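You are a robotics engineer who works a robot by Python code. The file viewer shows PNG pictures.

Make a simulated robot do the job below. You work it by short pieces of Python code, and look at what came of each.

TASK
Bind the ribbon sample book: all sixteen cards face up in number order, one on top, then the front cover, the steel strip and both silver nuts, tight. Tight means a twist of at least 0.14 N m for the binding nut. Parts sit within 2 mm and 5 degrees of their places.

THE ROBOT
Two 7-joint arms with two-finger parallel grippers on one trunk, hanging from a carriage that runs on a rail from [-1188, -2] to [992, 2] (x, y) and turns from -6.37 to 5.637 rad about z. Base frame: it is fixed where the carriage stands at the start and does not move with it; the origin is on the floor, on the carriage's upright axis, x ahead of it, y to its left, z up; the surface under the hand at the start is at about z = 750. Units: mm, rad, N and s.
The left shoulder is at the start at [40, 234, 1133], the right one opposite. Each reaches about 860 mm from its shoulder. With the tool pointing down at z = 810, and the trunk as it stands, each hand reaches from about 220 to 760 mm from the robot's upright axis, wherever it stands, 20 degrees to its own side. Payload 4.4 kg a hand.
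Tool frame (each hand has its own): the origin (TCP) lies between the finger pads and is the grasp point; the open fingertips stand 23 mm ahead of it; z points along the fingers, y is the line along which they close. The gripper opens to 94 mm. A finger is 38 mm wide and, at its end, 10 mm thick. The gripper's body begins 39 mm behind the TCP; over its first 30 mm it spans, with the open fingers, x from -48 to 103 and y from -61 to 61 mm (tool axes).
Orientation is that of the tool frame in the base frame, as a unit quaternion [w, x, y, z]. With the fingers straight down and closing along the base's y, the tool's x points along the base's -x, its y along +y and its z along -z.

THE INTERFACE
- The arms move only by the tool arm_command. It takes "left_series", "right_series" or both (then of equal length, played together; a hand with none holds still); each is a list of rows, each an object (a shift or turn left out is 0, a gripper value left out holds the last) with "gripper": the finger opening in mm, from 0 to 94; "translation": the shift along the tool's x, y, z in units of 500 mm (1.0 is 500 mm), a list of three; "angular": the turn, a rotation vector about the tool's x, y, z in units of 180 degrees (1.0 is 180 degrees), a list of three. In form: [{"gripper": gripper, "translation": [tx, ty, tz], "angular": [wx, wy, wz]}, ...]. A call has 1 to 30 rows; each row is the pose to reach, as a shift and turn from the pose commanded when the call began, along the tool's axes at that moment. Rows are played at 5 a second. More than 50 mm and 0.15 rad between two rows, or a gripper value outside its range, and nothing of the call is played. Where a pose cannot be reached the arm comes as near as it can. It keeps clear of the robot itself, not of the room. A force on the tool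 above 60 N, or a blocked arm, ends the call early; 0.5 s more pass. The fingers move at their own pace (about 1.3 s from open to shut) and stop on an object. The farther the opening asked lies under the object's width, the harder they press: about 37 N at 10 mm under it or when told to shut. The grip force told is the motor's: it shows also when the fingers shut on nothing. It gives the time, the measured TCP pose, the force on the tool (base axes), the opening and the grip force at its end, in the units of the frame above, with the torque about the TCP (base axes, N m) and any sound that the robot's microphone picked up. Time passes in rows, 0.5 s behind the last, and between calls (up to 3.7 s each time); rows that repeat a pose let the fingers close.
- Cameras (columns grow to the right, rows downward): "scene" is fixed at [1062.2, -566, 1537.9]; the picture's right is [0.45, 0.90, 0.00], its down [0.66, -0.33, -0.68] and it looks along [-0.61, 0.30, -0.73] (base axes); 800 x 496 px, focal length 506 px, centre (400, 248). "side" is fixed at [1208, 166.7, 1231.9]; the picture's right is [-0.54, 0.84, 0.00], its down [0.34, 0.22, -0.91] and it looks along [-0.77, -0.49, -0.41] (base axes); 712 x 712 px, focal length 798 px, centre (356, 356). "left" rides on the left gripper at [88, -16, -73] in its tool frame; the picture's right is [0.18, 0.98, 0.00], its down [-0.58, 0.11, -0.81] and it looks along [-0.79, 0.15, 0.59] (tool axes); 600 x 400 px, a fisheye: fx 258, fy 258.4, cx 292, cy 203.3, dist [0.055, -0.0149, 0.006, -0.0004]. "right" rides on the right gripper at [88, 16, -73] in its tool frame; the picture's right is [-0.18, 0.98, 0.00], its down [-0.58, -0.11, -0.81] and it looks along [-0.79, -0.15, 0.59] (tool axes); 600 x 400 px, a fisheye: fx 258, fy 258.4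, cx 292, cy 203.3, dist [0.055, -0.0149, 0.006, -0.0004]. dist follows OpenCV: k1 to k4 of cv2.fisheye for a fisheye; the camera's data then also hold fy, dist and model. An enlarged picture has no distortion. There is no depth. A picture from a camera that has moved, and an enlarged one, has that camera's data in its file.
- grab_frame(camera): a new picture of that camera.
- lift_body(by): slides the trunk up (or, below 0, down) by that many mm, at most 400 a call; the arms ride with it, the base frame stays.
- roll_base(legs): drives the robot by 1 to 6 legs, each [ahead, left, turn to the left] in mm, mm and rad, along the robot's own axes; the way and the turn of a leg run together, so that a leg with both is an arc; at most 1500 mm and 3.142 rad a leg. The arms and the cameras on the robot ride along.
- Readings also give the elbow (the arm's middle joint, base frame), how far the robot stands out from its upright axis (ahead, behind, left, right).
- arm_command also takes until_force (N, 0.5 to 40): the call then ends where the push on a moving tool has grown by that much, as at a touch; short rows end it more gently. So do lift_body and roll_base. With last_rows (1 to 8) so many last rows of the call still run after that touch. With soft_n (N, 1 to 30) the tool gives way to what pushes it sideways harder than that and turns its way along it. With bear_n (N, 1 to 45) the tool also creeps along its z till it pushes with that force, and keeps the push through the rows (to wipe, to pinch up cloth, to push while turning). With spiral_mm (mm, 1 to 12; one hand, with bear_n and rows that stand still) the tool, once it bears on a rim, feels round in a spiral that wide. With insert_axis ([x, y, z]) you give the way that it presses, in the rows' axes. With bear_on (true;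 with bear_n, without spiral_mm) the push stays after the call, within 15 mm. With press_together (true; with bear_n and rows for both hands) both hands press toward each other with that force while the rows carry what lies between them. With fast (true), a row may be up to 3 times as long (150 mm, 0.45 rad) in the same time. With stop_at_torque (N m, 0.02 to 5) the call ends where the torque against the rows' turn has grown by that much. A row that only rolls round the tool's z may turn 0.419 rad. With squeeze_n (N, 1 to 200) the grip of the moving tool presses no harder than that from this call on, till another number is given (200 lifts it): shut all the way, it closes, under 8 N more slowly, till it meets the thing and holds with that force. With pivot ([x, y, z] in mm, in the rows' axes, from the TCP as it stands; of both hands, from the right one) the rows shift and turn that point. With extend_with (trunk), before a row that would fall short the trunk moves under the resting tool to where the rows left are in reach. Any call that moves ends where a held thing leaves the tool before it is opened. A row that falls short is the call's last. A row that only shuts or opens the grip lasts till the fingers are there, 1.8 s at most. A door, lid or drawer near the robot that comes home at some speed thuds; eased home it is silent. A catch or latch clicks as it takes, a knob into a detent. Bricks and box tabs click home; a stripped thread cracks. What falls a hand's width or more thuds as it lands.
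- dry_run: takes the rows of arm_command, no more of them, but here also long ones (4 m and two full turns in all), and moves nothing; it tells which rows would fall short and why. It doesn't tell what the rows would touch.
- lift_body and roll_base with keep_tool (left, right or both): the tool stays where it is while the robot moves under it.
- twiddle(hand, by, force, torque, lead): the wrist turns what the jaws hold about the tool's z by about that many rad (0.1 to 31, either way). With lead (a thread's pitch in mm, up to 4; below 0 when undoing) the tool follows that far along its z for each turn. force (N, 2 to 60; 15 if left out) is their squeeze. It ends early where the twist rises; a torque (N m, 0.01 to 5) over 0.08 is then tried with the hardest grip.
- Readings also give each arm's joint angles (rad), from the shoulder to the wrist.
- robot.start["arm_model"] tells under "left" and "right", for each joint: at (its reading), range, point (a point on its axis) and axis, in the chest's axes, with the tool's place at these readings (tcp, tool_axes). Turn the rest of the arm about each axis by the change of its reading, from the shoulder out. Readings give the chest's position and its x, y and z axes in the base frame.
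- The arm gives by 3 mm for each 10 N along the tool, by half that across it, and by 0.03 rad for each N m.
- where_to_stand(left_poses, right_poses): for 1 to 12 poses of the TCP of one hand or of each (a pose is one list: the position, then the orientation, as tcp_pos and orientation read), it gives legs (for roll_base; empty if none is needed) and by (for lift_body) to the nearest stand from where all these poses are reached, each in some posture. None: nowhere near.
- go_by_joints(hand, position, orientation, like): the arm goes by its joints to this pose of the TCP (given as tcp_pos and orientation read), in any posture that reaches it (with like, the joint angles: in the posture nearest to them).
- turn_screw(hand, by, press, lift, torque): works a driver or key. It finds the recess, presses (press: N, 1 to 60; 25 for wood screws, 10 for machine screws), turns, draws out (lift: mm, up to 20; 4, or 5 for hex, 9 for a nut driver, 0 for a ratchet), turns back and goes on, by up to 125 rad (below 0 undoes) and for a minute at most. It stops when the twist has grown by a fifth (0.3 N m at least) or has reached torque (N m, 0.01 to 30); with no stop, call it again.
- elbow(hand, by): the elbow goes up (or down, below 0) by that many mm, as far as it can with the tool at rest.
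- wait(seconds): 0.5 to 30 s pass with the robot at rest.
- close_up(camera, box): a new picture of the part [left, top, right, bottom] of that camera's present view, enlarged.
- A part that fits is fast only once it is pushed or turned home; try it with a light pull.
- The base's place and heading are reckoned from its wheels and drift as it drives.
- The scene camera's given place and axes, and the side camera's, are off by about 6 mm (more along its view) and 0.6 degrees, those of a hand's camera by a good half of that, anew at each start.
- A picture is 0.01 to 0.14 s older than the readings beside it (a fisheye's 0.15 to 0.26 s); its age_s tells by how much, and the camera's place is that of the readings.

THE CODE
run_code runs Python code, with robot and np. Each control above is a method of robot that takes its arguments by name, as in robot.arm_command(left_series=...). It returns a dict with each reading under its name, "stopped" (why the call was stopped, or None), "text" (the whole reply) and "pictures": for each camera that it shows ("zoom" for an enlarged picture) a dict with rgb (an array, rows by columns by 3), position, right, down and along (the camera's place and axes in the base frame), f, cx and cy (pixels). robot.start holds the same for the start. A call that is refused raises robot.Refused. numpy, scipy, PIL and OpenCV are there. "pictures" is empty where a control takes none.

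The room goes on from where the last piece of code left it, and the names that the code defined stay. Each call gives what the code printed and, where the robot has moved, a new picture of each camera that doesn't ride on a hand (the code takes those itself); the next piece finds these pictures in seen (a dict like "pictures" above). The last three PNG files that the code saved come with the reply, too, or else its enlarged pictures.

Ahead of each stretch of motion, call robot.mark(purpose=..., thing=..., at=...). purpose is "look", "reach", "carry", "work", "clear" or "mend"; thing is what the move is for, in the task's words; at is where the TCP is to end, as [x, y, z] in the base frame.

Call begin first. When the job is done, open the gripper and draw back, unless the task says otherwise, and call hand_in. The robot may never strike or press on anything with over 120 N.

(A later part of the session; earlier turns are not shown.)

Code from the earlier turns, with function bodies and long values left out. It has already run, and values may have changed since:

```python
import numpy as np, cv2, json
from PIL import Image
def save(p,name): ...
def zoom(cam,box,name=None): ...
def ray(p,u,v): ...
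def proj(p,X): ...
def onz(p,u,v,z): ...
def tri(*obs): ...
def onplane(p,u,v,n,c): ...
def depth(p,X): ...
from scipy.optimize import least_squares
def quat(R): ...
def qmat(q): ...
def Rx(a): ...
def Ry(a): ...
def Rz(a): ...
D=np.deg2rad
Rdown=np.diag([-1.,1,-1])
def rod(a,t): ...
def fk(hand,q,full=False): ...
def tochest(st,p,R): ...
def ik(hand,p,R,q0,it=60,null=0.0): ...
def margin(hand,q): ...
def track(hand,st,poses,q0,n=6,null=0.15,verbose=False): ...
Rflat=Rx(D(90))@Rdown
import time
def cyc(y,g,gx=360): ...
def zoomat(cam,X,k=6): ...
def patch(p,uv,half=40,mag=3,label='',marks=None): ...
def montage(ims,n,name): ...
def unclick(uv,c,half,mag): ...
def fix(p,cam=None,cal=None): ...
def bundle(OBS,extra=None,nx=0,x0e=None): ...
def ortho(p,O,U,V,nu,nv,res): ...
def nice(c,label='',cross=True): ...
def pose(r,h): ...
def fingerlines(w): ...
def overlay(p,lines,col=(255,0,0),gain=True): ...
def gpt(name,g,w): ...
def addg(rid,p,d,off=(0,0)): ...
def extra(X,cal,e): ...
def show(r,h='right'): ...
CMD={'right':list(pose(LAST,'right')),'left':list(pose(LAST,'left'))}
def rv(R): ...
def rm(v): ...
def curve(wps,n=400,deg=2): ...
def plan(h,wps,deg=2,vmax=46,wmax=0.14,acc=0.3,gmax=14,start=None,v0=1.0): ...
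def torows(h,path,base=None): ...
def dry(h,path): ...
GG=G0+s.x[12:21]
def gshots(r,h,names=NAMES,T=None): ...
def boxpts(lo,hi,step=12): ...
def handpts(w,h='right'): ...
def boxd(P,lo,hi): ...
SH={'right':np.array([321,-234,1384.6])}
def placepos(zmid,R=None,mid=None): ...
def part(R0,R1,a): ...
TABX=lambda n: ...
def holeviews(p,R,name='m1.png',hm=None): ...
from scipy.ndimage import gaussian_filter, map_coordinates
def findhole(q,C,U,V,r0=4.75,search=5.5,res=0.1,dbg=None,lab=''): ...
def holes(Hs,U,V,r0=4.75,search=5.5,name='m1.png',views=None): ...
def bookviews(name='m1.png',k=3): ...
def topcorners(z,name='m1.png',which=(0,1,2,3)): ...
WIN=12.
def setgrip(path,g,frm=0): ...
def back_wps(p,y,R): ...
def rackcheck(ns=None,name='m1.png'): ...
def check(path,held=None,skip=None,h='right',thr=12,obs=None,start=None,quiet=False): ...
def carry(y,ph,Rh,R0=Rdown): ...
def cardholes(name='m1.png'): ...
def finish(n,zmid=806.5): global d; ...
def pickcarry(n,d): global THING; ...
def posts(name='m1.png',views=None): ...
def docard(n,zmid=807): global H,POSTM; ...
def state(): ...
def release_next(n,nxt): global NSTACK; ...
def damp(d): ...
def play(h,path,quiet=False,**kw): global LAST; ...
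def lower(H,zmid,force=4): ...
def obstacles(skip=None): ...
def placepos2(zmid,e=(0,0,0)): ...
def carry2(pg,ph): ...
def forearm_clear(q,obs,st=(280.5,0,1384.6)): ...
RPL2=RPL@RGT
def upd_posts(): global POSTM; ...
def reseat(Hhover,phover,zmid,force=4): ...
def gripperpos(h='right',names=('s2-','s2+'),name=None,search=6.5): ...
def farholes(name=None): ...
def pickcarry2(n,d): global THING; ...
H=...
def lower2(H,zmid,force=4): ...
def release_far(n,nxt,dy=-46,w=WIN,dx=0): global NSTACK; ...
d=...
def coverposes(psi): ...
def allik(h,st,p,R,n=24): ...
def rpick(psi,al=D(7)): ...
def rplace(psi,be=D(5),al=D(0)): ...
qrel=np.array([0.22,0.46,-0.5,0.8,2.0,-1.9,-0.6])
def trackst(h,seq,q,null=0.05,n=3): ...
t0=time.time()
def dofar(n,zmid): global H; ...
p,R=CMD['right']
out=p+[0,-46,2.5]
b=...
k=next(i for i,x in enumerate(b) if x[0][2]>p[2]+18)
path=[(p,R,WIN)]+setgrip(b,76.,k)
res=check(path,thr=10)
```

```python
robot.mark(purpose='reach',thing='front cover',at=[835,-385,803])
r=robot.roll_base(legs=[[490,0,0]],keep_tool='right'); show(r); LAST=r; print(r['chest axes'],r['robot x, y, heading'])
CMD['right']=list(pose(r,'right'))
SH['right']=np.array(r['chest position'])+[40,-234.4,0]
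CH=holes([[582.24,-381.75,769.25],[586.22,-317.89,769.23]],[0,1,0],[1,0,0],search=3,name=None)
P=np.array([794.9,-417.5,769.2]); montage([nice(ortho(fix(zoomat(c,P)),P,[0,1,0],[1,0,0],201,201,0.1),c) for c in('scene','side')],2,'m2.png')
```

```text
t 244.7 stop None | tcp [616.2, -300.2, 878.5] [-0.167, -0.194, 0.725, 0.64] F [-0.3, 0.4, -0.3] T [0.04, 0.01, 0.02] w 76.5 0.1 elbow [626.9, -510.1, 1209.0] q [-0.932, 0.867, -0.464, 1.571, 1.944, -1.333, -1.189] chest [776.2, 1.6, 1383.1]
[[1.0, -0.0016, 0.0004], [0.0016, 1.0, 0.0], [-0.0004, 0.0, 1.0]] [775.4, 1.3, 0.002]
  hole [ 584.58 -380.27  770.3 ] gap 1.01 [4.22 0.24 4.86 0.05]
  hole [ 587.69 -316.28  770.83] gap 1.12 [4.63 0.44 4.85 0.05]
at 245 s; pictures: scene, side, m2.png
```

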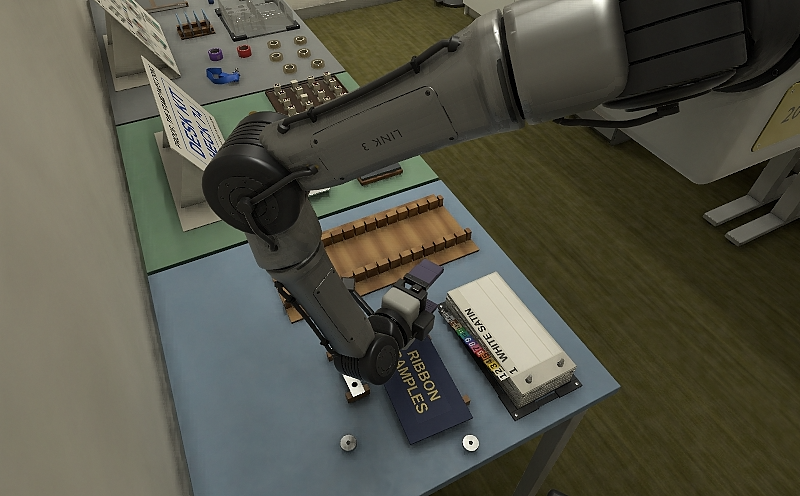

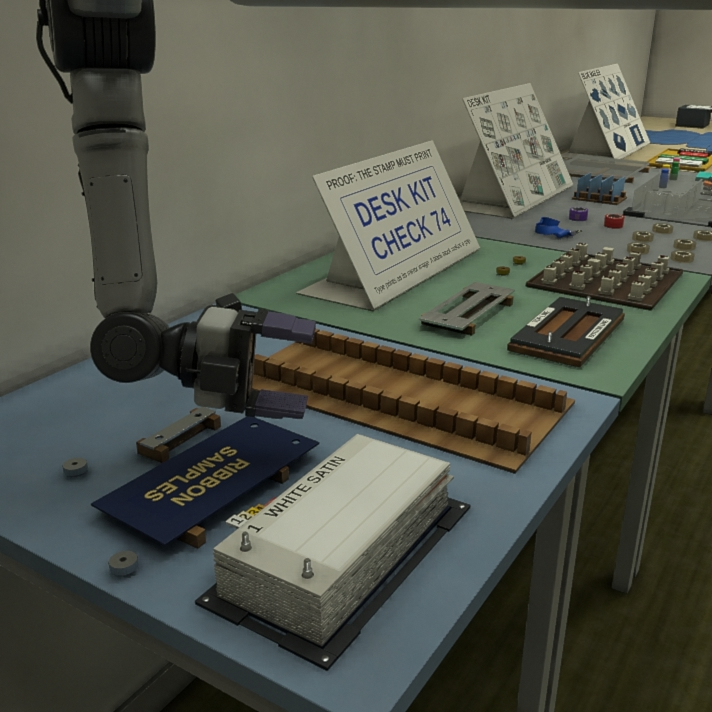

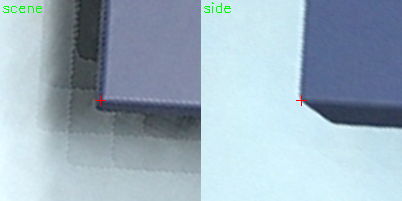

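```python
PSI=D(110); RC1=Rz(D(-3.5)+PSI)@Rx(-D(6))@Rflat; WC=76.
dirh=np.r_[RC1[:2,2]/np.linalg.norm(RC1[:2,2]),0]
nrm=np.array([0.998,-0.060,0]); cd=np.array([794.9,-417.5,0]); alongE=np.array([0.060,0.998,0])
def coverTCP(depth,off,z):
    # deepest tip corner of the lower finger: 'depth' in from the end edge, 'off' from the corner along it
    c=cd-depth*nrm+off*alongE; v=RC1@[-19,-WC/2,23]
    return np.r_[(c-v)[:2],z]
print(RC1, coverTCP(20,39,803))
PPRE=coverTCP(20,39,806)-32*dirh
_ob3=obstacles
def obstacles(skip=None):
    o=_ob3(skip); o['table']=([240,-740,700],[862,-48,751]); o['cover']=([566,-418,766],[797,-294,769.3]); o['cover2']=([566,-360,766],[802,-294,769.3])
    o['rail1']=([762,-412,750],[774,-295,766]); o['rail2']=([600,-402,750],[614,-290,766]); o['pegs']=([315,-510,750],[460,-88,783])
    return o
p,R=CMD['right']
path=plan('right',[([730,-340,885],part(R,RC1,0.5)),(PPRE+[12,4,70],RC1),(PPRE+[2,0,22],RC1,None,0.7),(PPRE,RC1,None,0.4)])
res=check(path,thr=10); t=dry('right',path); print(t,PPRE)
if not any(v[0]<2 for v in res.values()) and 'every row' in t:
    robot.mark(purpose='reach',thing='front cover',at=coverTCP(20,39,803).tolist())
    r=play('right',path)
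    p,R=CMD['right']; FL=fingerlines(76.5)@R.T+p
    FV={c:zoomat(c,p+R@[0,-40,15]) for c in('scene','side')}
    montage([overlay(fix(FV[c]),FL) for c in FV],2,'m1.png')
    HC=robot.close_up(camera='right',box=[60,20,300,260])['pictures']['zoom']
    Image.fromarray(overlay(HC,[([774,-420,751],[774,-300,751])])).save('m2.png')
```

```text
[[ 0.28 -0.1  -0.95]
 [-0.96 -0.03 -0.28]
 [ 0.    0.99 -0.1 ]] [ 800.8  -390.23  803.  ]
  rows 14 reach 514..594 {('fing', 'table'): (2.8, 13)}
every row is in reach [ 831.48 -381.14  806.  ]
t 248.0 stop None | tcp [831.5, -381.2, 804.6] [0.536, 0.596, -0.443, -0.402] F [0.0, 0.1, 0.2] T [0.0, -0.04, 0.0] w 76.5 0.0 elbow [903.4, -471.6, 1106.7] q [0.316, 0.771, -1.609, 1.3, 1.429, -1.857, -1.127] chest [776.0, 1.6, 1383.1]
   >> ["right joints allow a turn about the tool's z of: [4.014, -1.745]"]
   rows 14 meas-cmd [ 0.02 -0.06 -1.4 ] [3.54 3.15 0.57]
at 248 s; pictures: scene, side, m1.png, m2.png
```

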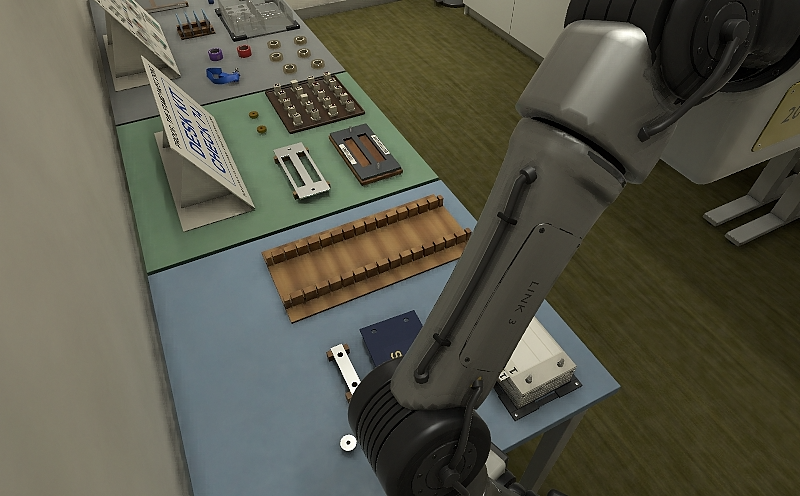

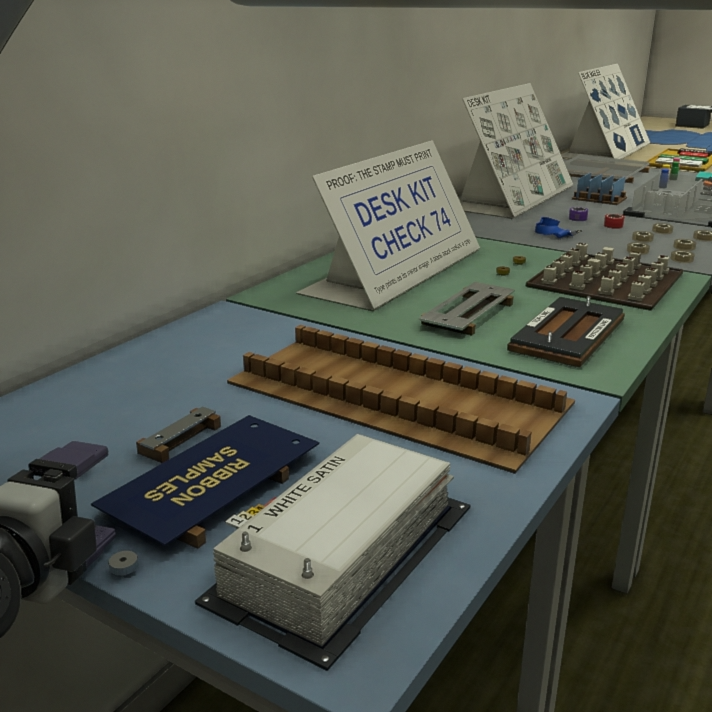

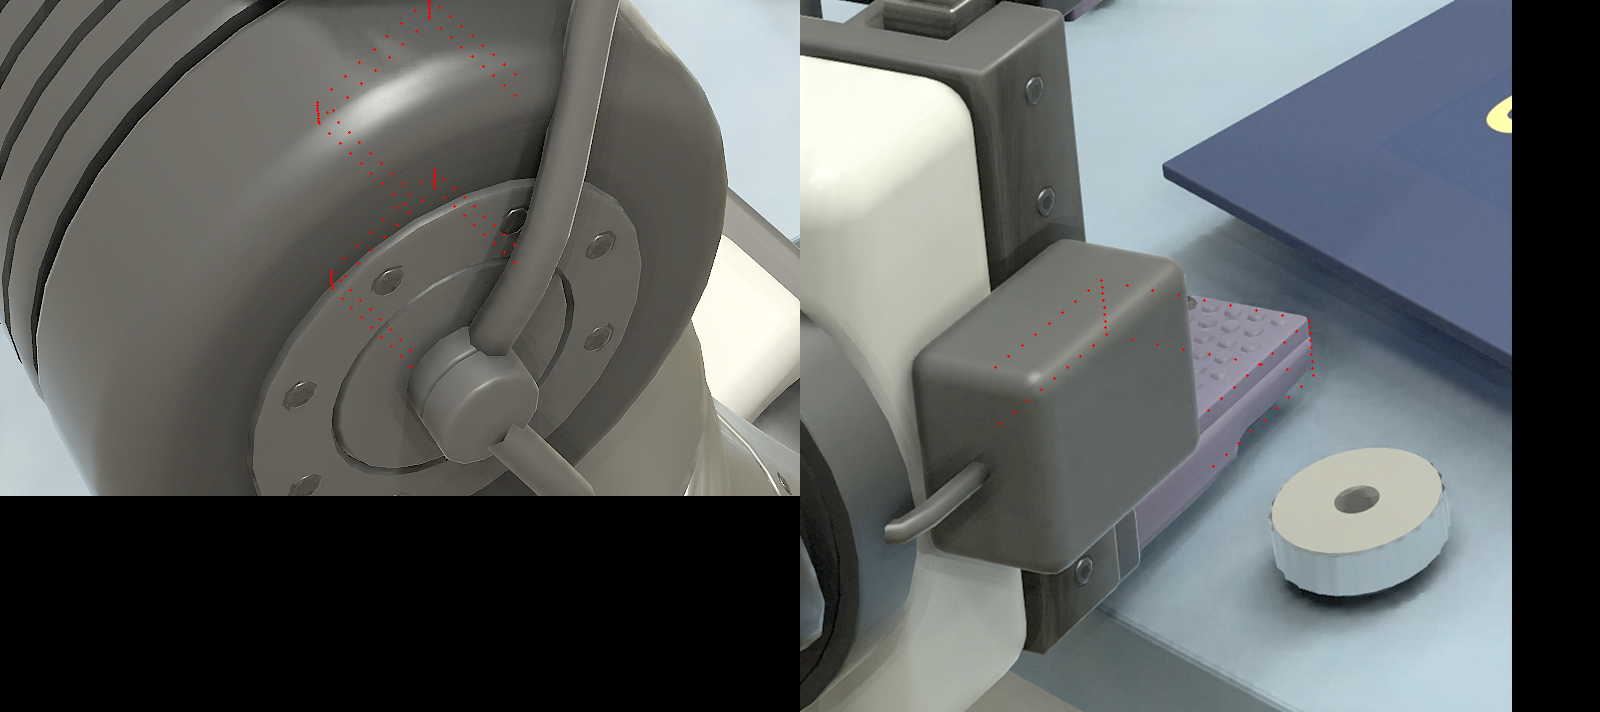

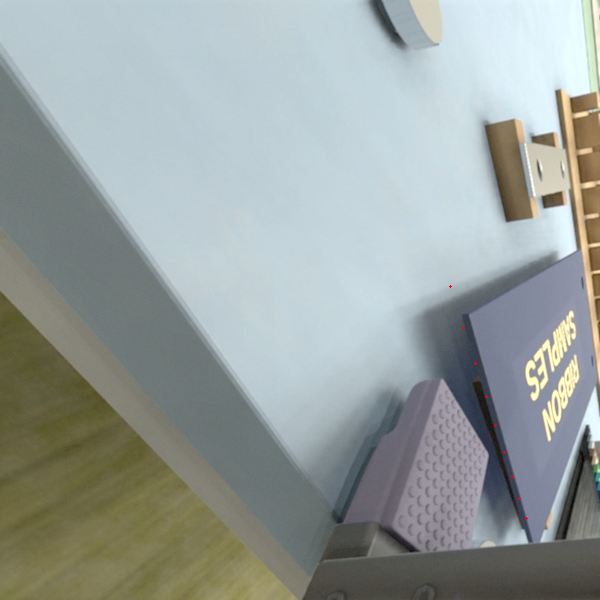

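```python
p,R=CMD['right']; pm,Rm_=pose(LAST,'right')
print('rail end',onz(HC,474,383,751),onplane(HC,474,383,[1,0,0],774))
qs=fix(FV['side']); cl={'s2+':(234,89),'s1+':(245,201),'s2-':(283,571)}
def f(x):
    Rr=rm(x[3:]/1000)@R; pp=p+x[:3]; r=[]
    for n,uv in cl.items(): r+=list((proj(qs,pp+Rr@gpt(n,GG,10))[0]-np.array(uv)-0.5)/1.0)
    hc=dict(HC); T=Rr@Rm_.T
    hc['position']=pp+T@(HC['position']-pm)
    for k in('right','down','along'): hc[k]=T@HC[k]
    for Xw,uv in(([794.9,-417.5,769.2],(468,314)),([566.0,-403.4,769.2],(580,252)),([801.5,-308.2,769.3],(537,542))): r+=list((proj(hc,Xw)[0]-uv)/4.0)
    return np.r_[r,x[:3]/2.5,x[3:]/4]
s=least_squares(f,np.zeros(6)); print(s.x,s.fun); print('true TCP',p+s.x[:3])
print('side-only: offsets on face',[onplane(qs,u+.5,v+.5,R[:,0],(p+R@gpt(n,GG,10))@R[:,0])-(p+R@gpt(n,GG,10)) for n,(u,v) in cl.items()])
```

```text
rail end [ 780.6  -384.32  751.  ] [ 774.  -381.5  747.4]
[-0.07 -0.54  1.05  1.73  3.12  3.21] [ 0.01 -0.04  0.35  0.62 -0.52 -0.8   0.69 -1.94  0.85 -1.9   0.48  1.58 -0.03 -0.22  0.42  0.43  0.78  0.8 ]
true TCP [ 831.41 -381.68  807.05]
side-only: offsets on face [array([0.36, 0.11, 1.46]), array([0.3 , 0.09, 1.57]), array([-0.17, -0.05,  1.07])]
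at 248 s; pictures: none, as the robot has not moved
```

```python
_ob4=obstacles
def obstacles(skip=None):
    o=_ob4(skip); o['rail1']=([762,-383,750],[774,-295,766]); return o
PG=coverTCP(28,29,802.4); print(PG)
p,R=CMD['right']
path=plan('right',[(PG+28*dirh,RC1),(PG+20*dirh*1,RC1),(PG,RC1)],vmax=5,acc=0.6) if False else plan('right',[(PG-30*dirh,RC1),(PG-20*dirh,RC1),(PG,RC1)],vmax=5,acc=0.6)
check(path,thr=6); print(dry('right',path))
robot.mark(purpose='reach',thing='front cover',at=PG.tolist())
r=play('right',path,until_force=3)
p,R=CMD['right']
q=zoomat('side',p+R@[0,-40,15]); Image.fromarray(overlay(fix(q),[(cd+[0,0,769.2],[801.5,-308.2,769.3]),(cd+[0,0,769.2],[700,-411.7,769.2])])).save('m1.png')
HC=robot.close_up(camera='right',box=[60,20,300,260])['pictures']['zoom']; Image.fromarray(overlay(HC,[])).save('m2.png')
```

```text
[ 792.22 -399.73  802.4 ]
  rows 11 reach 591..596 {('fing', 'table'): (-0.8, 4), ('fing', 'cover'): (0.9, 10), ('fing', 'rail1'): (2.2, 8)}
every row is in reach
t 249.4 stop stopped in row 5 (right hand): the force on the tool changed by as much as was asked; the commanded pose now lies on the row's line, as far along as the tool got | tcp [824.2, -388.8, 802.3] [0.537, 0.595, -0.443, -0.402] F [-0.1, -0.3, 0.6] T [-0.05, 0.0, -0.01] w 76.4 0.2 elbow [898.2, -474.0, 1106.0] q [0.305, 0.777, -1.609, 1.288, 1.421, -1.845, -1.143] chest [775.7, 1.6, 1383.1]
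   >> ["right joints allow a turn about the tool's z of: [4.189, -1.745]", "stopped in row 5 (right hand): the force on the tool changed by as much as was asked; the commanded pose now lies on the row's line, as far along as the tool got"]
at 249 s; pictures: scene, side, m1.png, m2.png
```

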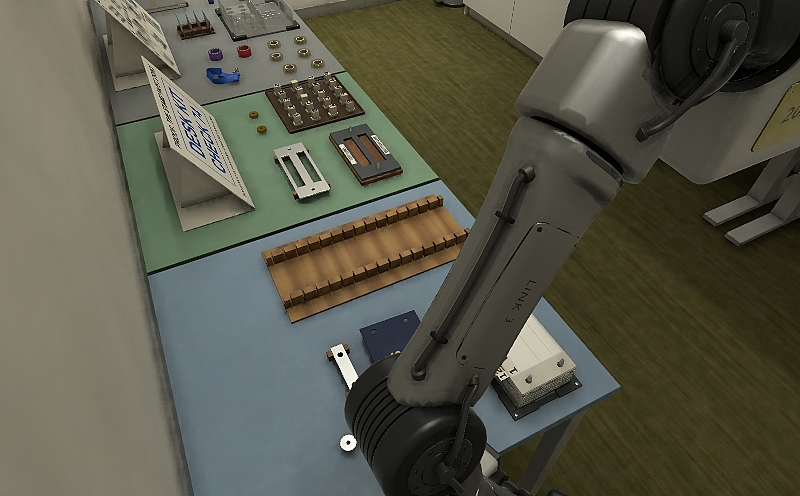

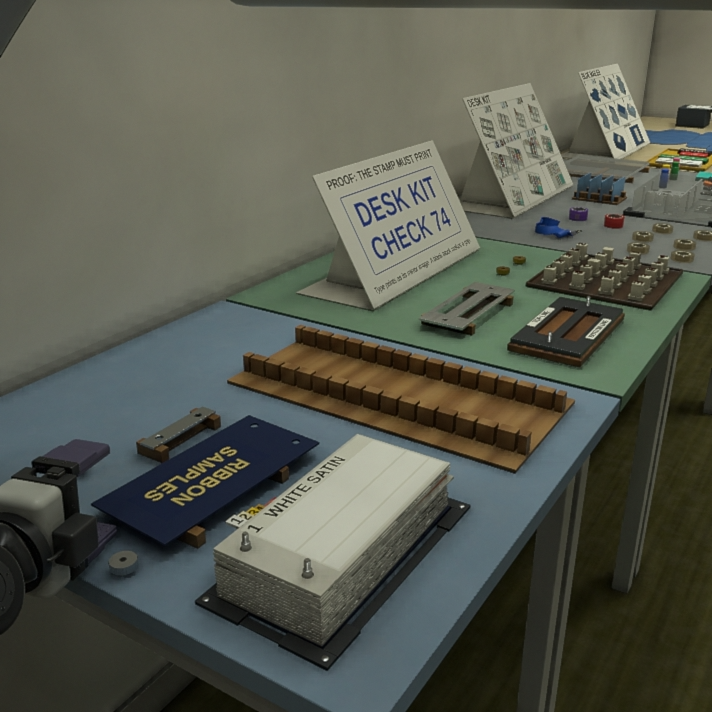

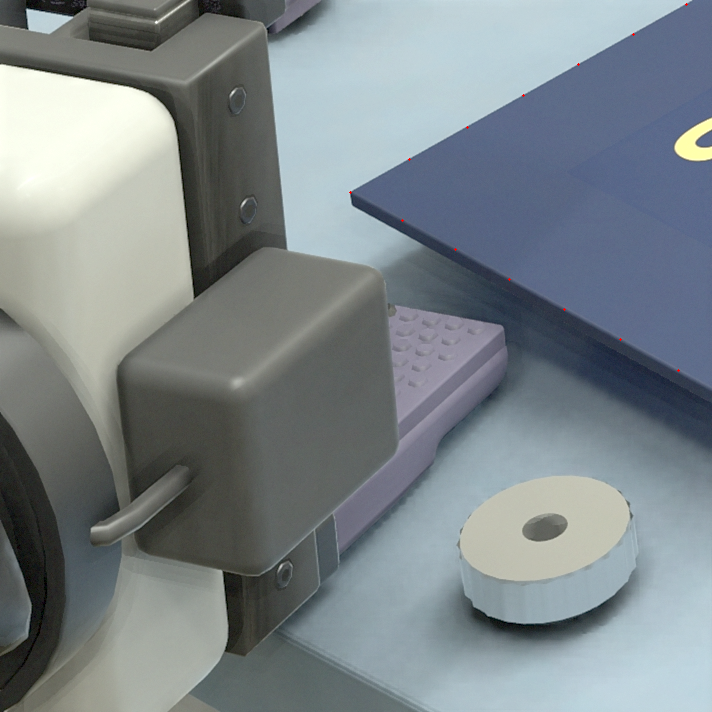

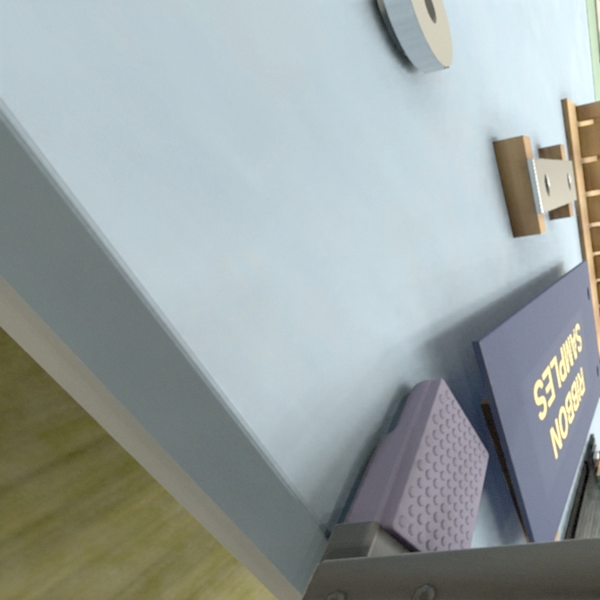

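```python
p,R=CMD['right']; print(p)
z=p[2]+0.9; PG[2]=z
path=plan('right',[(np.r_[(PG-26*dirh)[:2],z+0.2],RC1),(PG-15*dirh,RC1),(PG,RC1)],vmax=5,acc=0.6)
robot.mark(purpose='reach',thing='front cover',at=PG.tolist())
r=play('right',path,until_force=4)
p,R=CMD['right']
q=zoomat('side',p+R@[0,-40,15]); Image.fromarray(overlay(fix(q),[(cd+[0,0,769.2],[801.5,-308.2,769.3]),(cd+[0,0,769.2],[700,-411.7,769.2])])).save('m1.png')
HC=robot.close_up(camera='right',box=[60,20,300,260])['pictures']['zoom']; Image.fromarray(overlay(HC,[])).save('m2.png')
```

```text
[ 823.47 -388.2   803.58]
t 251.5 stop None | tcp [793.7, -399.6, 803.0] [0.537, 0.595, -0.443, -0.402] F [0.0, 0.3, -0.6] T [0.0, 0.01, -0.02] w 76.2 0.2 elbow [885.5, -487.4, 1110.4] q [0.262, 0.815, -1.616, 1.325, 1.4, -1.798, -1.136] chest [775.8, 1.6, 1383.1]
   >> ["right joints allow a turn about the tool's z of: [4.189, -1.745]"]
   rows 9 meas-cmd [ 1.48  0.13 -1.48] [1.28 4.84 0.48]
at 252 s; pictures: scene, side, m1.png, m2.png
```

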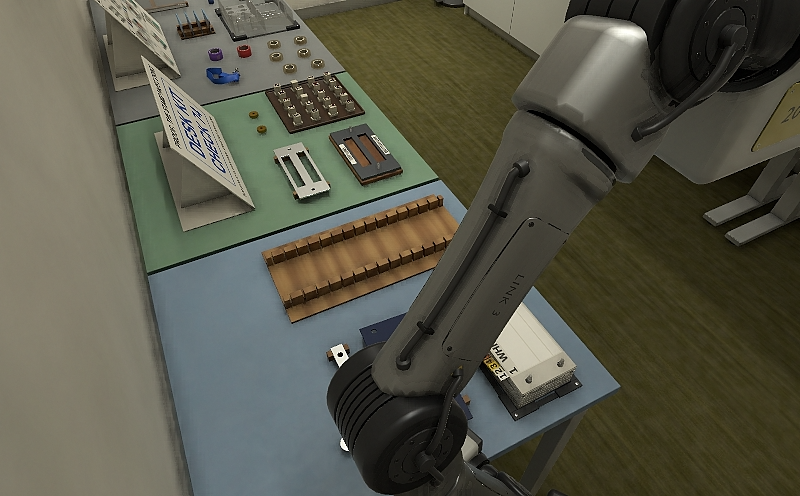

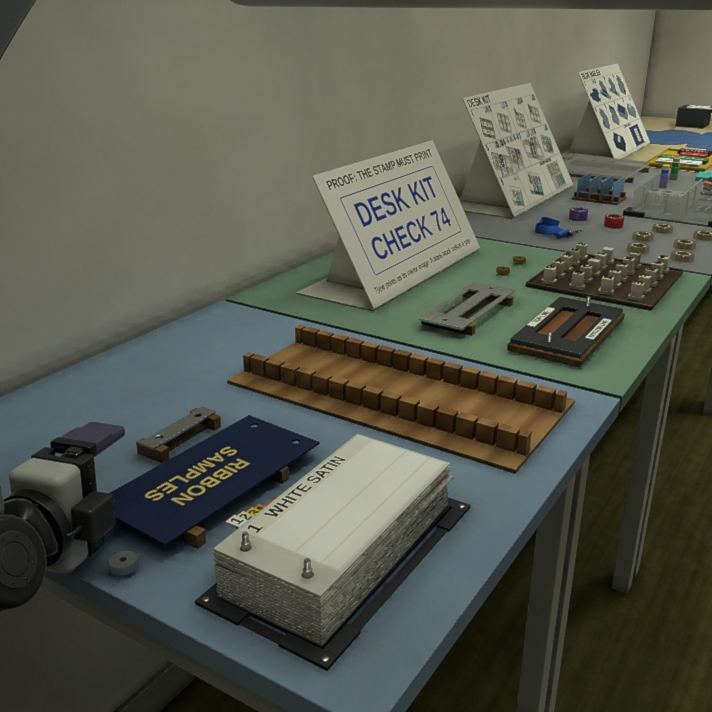

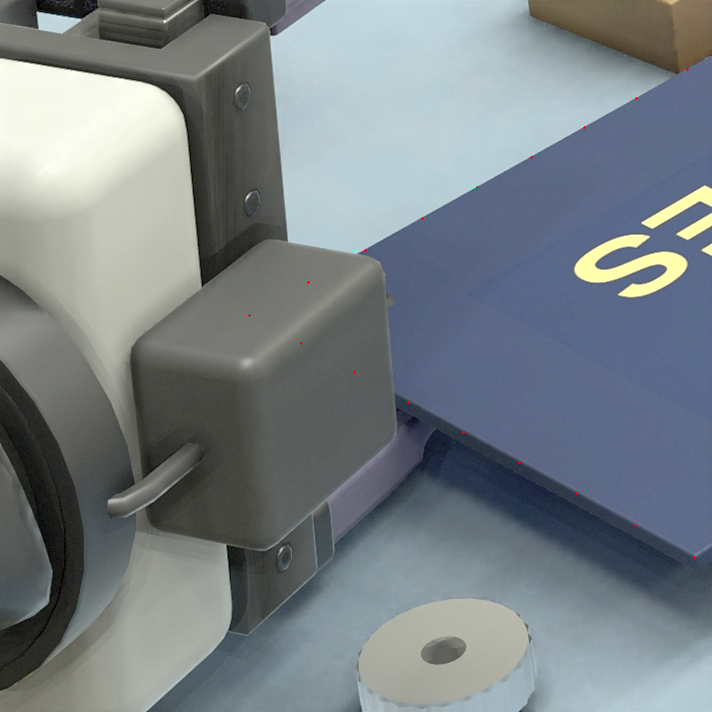

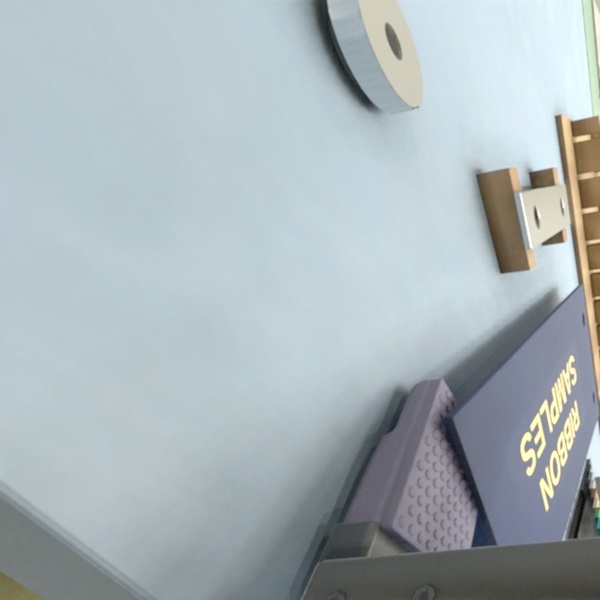

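```python
p,R=CMD['right']
robot.mark(purpose='reach',thing='front cover',at=p.tolist())
r=play('right',[(p,R,0.)])
q=zoomat('side',[720,-360,790],k=3); Image.fromarray(overlay(fix(q),[])).save('m1.png'); CV=q
HC=robot.close_up(camera='right',box=[130,20,370,260])['pictures']['zoom']; Image.fromarray(overlay(HC,[])).save('m2.png')
```

```text
t 253.3 stop None | tcp [793.7, -399.5, 802.7] [0.536, 0.596, -0.444, -0.401] F [-0.5, 0.2, -0.4] T [-0.03, -0.08, 0.01] w 2.3 37.6 elbow [885.5, -487.4, 1110.4] q [0.26, 0.815, -1.616, 1.325, 1.4, -1.798, -1.134] chest [775.8, 1.6, 1383.1]
   >> ["right joints allow a turn about the tool's z of: [4.189, -1.745]"]
   rows 1 meas-cmd [ 1.48  0.23 -1.78] [1.85 0.88 0.45]
at 253 s; pictures: scene, side, m1.png, m2.png
```

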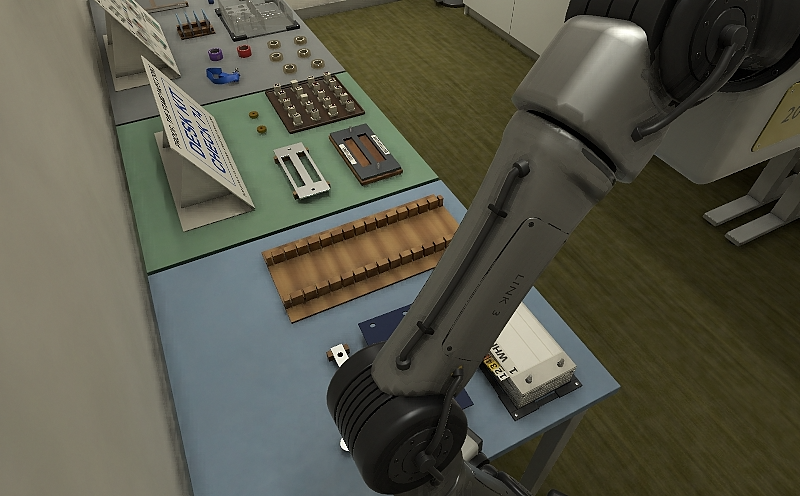

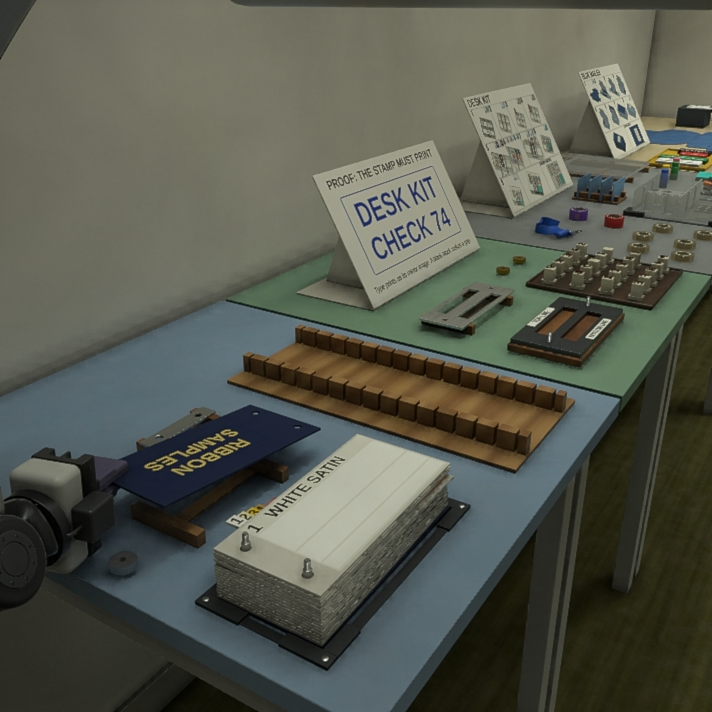

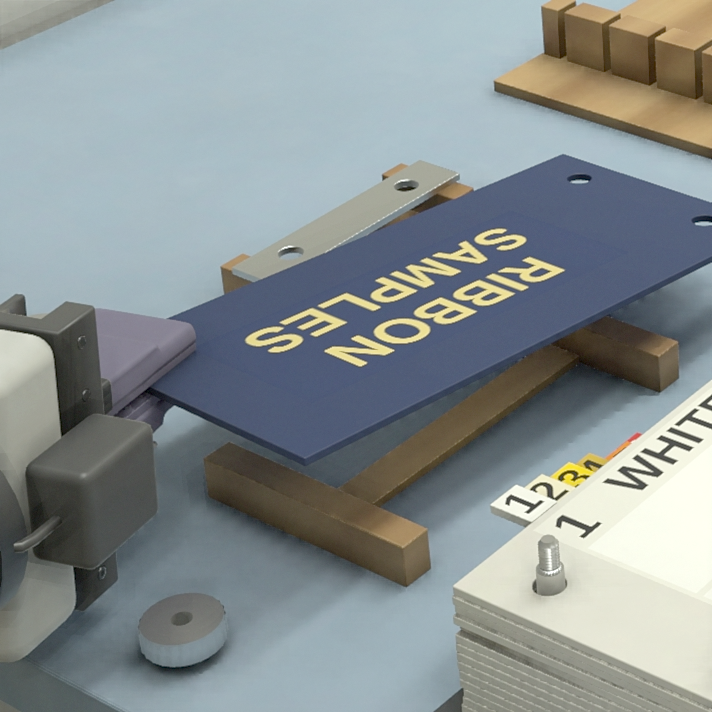

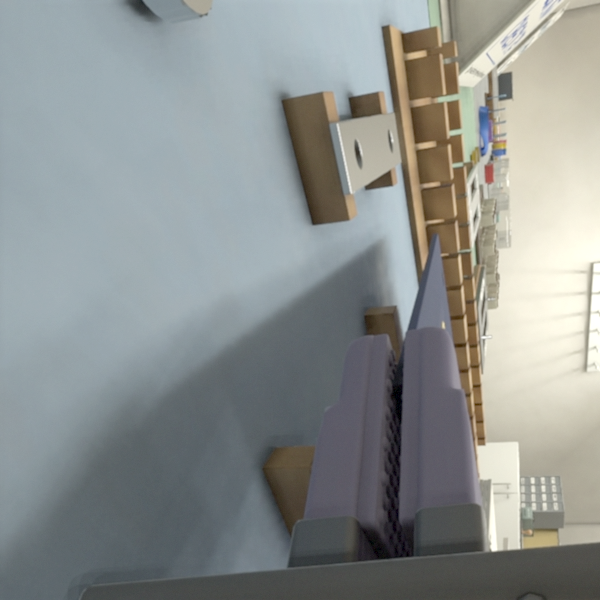

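```python
p,R=CMD['right']; pm,Rm_=pose(LAST,'right'); z=fix(CV); n_=R[:,1]; c_=(p+1.55*n_)@n_
g=[onplane(z,u,v,n_,c_) for u,v in((579,178),(704,220),(306,459),(563,155))]
print(g, [R.T@(x-p) for x in g])
hv={c:zoomat(c,g[0]) for c in('scene','side')}
Hh=holes([g[0]],R[:,0],R[:,2],search=6,views=hv,name='m1.png'); print('hole1 tool',R.T@(Hh[0]-p))
sv_=zoomat('side',g[1]); uv,rr,e=findhole(sv_,g[1],R[:,0],R[:,2],search=4); h2=onplane(fix(sv_),*uv,n_,Hh[0]@n_); print(h2,np.linalg.norm(h2-Hh[0]),R.T@(h2-p))
```

```text
[array([ 579.85, -381.01,  785.19]), array([ 583.58, -317.33,  787.47]), array([ 797.69, -307.03,  809.35]), array([ 565.28, -401.3 ,  783.12])] [array([-78.27,   1.55, 199.24]), array([-138.26,    1.55,  177.45]), array([-87.32,   1.55, -31.92]), array([-62.94,   1.55, 219.08])]
  hole [ 578.34 -382.06  783.9 ] gap 0.15 [4.91 0.03 4.72 0.09]
hole1 tool [-77.69   0.45 201.11]
[ 582.15 -318.38  786.18] 63.83393148025538 [-137.66    0.45  179.25]
at 253 s; pictures: m1.png
```

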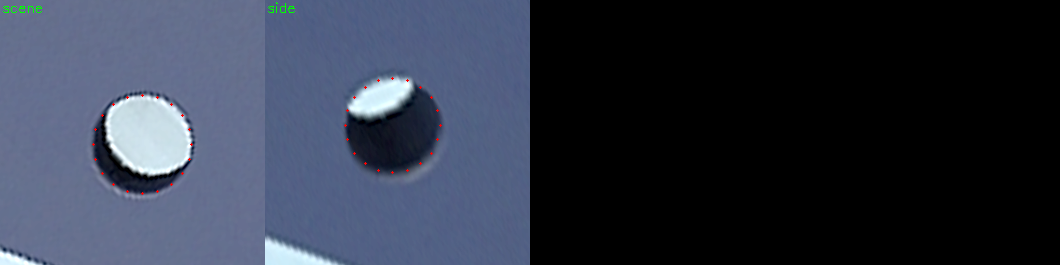

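```python
hA,hB=R.T@(Hh[0]-p),R.T@(h2-p); CM=(hA+hB)/2-[0,1.55,0]
ev=(hA-hB)/np.linalg.norm(hA-hB); en=np.array([0,1.,0]); CC=np.c_[np.cross(ev,en),ev,en]; print(CM,CC)
COVPTS=boxpts([-215,-55,-1.6],[15,55,1.6],7)@CC.T+CM
_ob5=obstacles
def obstacles(skip=None):
    o=_ob5(skip); o.pop('cover'); o.pop('cover2'); return o
RMID=Rz(D(15))@Rx(-D(6))@Rflat
path=plan('right',[(p+[0,0,45],R,0,0.7),([760,-350,895],part(R,RMID,0.35)),([690,-270,893],RMID)],wmax=0.13)
res=check(path,COVPTS,thr=20); t=dry('right',path); print(t)
if not any(v[0]<5 and v[1]>1 for v in res.values()) and 'every row' in t:
    robot.mark(purpose='carry',thing='front cover',at=[587,-139,830])
    r=play('right',path)
    if not r['stopped']:
        r=robot.roll_base(legs=[[-425,0,0]],keep_tool='right'); show(r); LAST=r; print(r['chest axes'])
        CMD['right']=list(pose(r,'right')); SH['right']=np.array(r['chest position'])+[40,-234.4,0]
```

```text
[-107.67   -1.1   190.18] [[-0.34  0.94  0.  ]
 [ 0.   -0.    1.  ]
 [ 0.94  0.34  0.  ]]
  rows 17 reach 512..582 {('body', 'table'): (11.4, 0), ('body', 'nut2'): (8.3, 0), ('held', 'rail2'): (18.9, 0)}
every row is in reach
t 257.2 stop None | tcp [692.8, -270.5, 891.2] [-0.087, -0.097, 0.737, 0.663] F [-0.2, 0.1, -0.8] T [-0.1, 0.03, 0.0] w 2.3 37.0 elbow [744.7, -561.1, 1211.4] q [-0.433, 1.122, -1.211, 1.667, 2.649, -0.967, -1.435] chest [774.3, -0.2, 1383.1]
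   >> ["right joints allow a turn about the tool's z of: [4.538, -1.92]"]
   rows 17 meas-cmd [ 2.8 -0.5 -1.8] [-0.82 -0.62 -0.42]
t 266.2 stop None | tcp [686.6, -272.6, 891.8] [-0.085, -0.094, 0.737, 0.663] F [-0.4, 0.1, -0.8] T [-0.04, 0.03, 0.0] w 2.3 36.7 elbow [496.2, -490.8, 1131.5] q [0.37, 0.82, -1.086, 1.183, 2.545, -1.417, -0.689] chest [347.0, -0.3, 1383.1]
[[1.0, -0.009, 0.0002], [0.009, 1.0, 0.0], [-0.0002, 0.0, 1.0]]
at 266 s; pictures: scene, side
```

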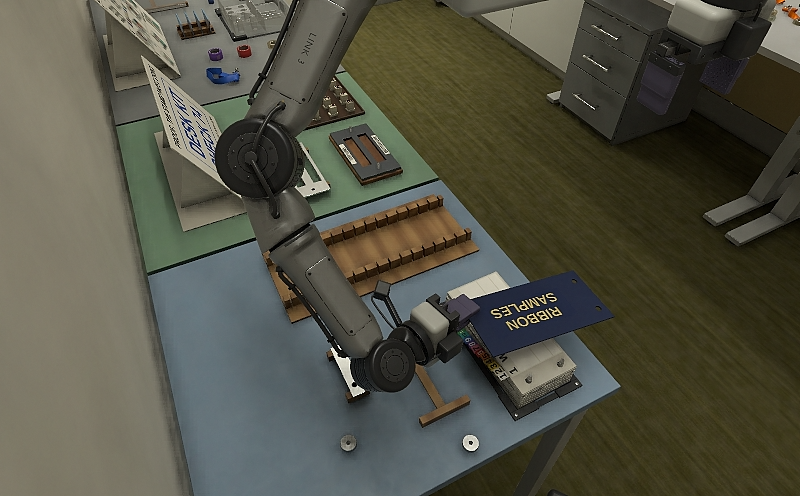

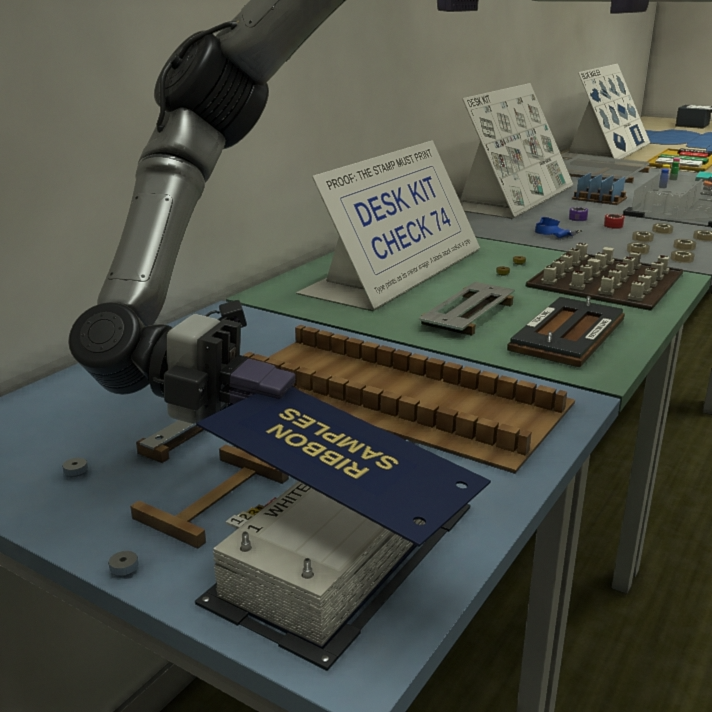

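```python
def platefit(C0,R0,L=(-214.8,15.1),Wd=54.9,t=3.1,rh=4.8,search=(25,8,4),name='m1.png',far=-110,views=None):
    """C0: hole mid (mid-plane); R0 columns: length, width, normal. Fits outline and hole arcs."""
    views=views or [zoomat(c,C0+R0@o) for c in('scene','side') for o in([0,0,0],[far+20,0,0])]
    x=np.zeros(6)
    for sr in search:
        data=[]; R=rm(x[3:]/1000)@R0; C=C0+x[:3]; ims=[]
        for q in views:
            p=fix(q); im=gaussian_filter(np.sqrt(q['rgb'].astype(np.float32)),(1,1,0)); Hh_,Ww=im.shape[:2]
            cam=R.T@(p['position']-C); S=[]
            def add(pt,tan,nrm,hole):
                facing=np.dot(nrm,cam-pt)>0; S.append((pt+[0,0,-t/2 if facing else t/2],np.array(tan,float),hole))
            for v in np.linspace(-Wd+4,Wd-4,14): add(np.array([L[1],v,0]),[0,1,0],[1,0,0],0)
            for u in np.linspace(far,L[1]-4,16):
                for s_ in(-1,1): add(np.array([u,s_*Wd,0]),[1,0,0],[0,s_,0],0)
            if sr<=8:
              for s_ in(-1,1):
                for a in np.linspace(0,2*np.pi,24,endpoint=False):
                    n=np.array([np.cos(a),np.sin(a),0]); cd_=(cam-[0,32*s_,0])*[1,1,0]
                    if abs(n@cd_)/np.linalg.norm(cd_)>0.6: add(np.array([0,31.92*s_,0])+rh*n,[-n[1],n[0],0],-n,1)
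            dbg=overlay(q,[])
            for pt,tan,hole in S:
                uv=proj(p,C+R@pt)[0]; d_=proj(p,C+R@(pt+0.1*tan))[0]-uv; n=np.array([-d_[1],d_[0]])/np.linalg.norm(d_)
                if not(sr+3<uv[0]<Ww-sr-3 and sr+3<uv[1]<Hh_-sr-3): continue
                o=np.arange(-sr,sr+.01,0.25); pts_=uv-0.5+o[:,None]*n
                prof=np.stack([map_coordinates(im[...,k],[pts_[:,1],pts_[:,0]],order=1) for k in range(3)],-1)
                g_=np.linalg.norm(prof[6:]-prof[:-6],axis=1); j=g_.argmax()
                if g_[j]<0.45: continue
                m=uv+o[j+3]*n; data.append((p,pt,n,m)); cv2.circle(dbg,(int(m[0]),int(m[1])),1,(255,0,0),-1)
            ims.append(dbg)
        def f(x):
            R=rm(x[3:]/1000)@R0; C=C0+x[:3]
            return np.r_[[(proj(p,C+R@pt)[0]-m)@n for p,pt,n,m in data],x[:3]/10,x[3:]/30]
        s=least_squares(f,x,loss='cauchy',f_scale=1.0); x=s.x
    if name: montage([ims[0],ims[len(ims)//2]],2,name)
    print('  fit shift',x[:3],'rot mrad',x[3:],'n',len(data),'med res %.2f'%np.median(np.abs(s.fun[:-6])))
    return C0+x[:3],rm(x[3:]/1000)@R0
p,R=CMD['right']
Cc,Rc=platefit(p+R@CM,R@CC)
dg=gripperpos()
```

```text
fit shift [-4.44  3.2   0.27] rot mrad [-1.97 -2.66 27.56] n 212 med res 0.44
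  hole [ 722.29 -316.26  851.24] gap 5.44 [2.47 0.19 1.58 0.13]
  hole [ 723.3  -309.77  936.77] gap 0.26 [2.09 0.24 2.34 0.08]
  hand true-cmd [-1.63 -0.52 -2.88] each [-3.15  0.24 -6.62 -0.11 -1.28  0.86]
at 266 s; pictures: m1.png
```

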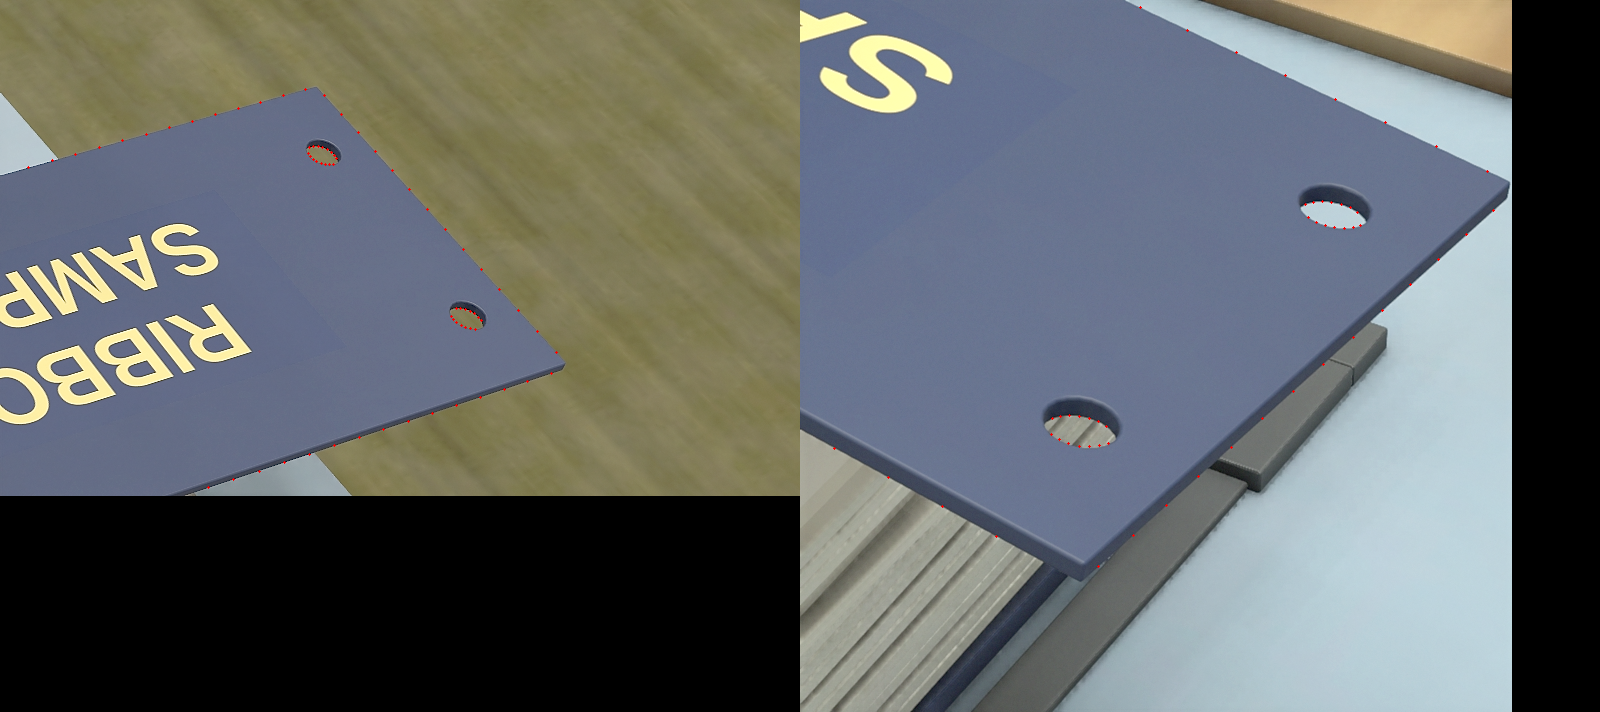

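```python
HC2=robot.close_up(camera='right',box=[130,20,370,260])['pictures']['zoom']
montage([overlay(HC,[]),overlay(HC2,[])],2,'m1.png')
print(Cc,Rc)
CMD['left']=list(pose(LAST,'left')); pl_,Rl_=CMD['left']
ims=[overlay(fix(zoomat(c,pl_+Rl_@[0,0,10])),fingerlines(93.6)@Rl_.T+pl_) for c in('scene','side')]; montage(ims,2,'m2.png')
```

```text
[738.81 -59.39 870.87] [[ 0.07 -1.   -0.03]
 [ 0.99  0.07  0.1 ]
 [-0.1  -0.04  0.99]]
at 266 s; pictures: m1.png, m2.png
```

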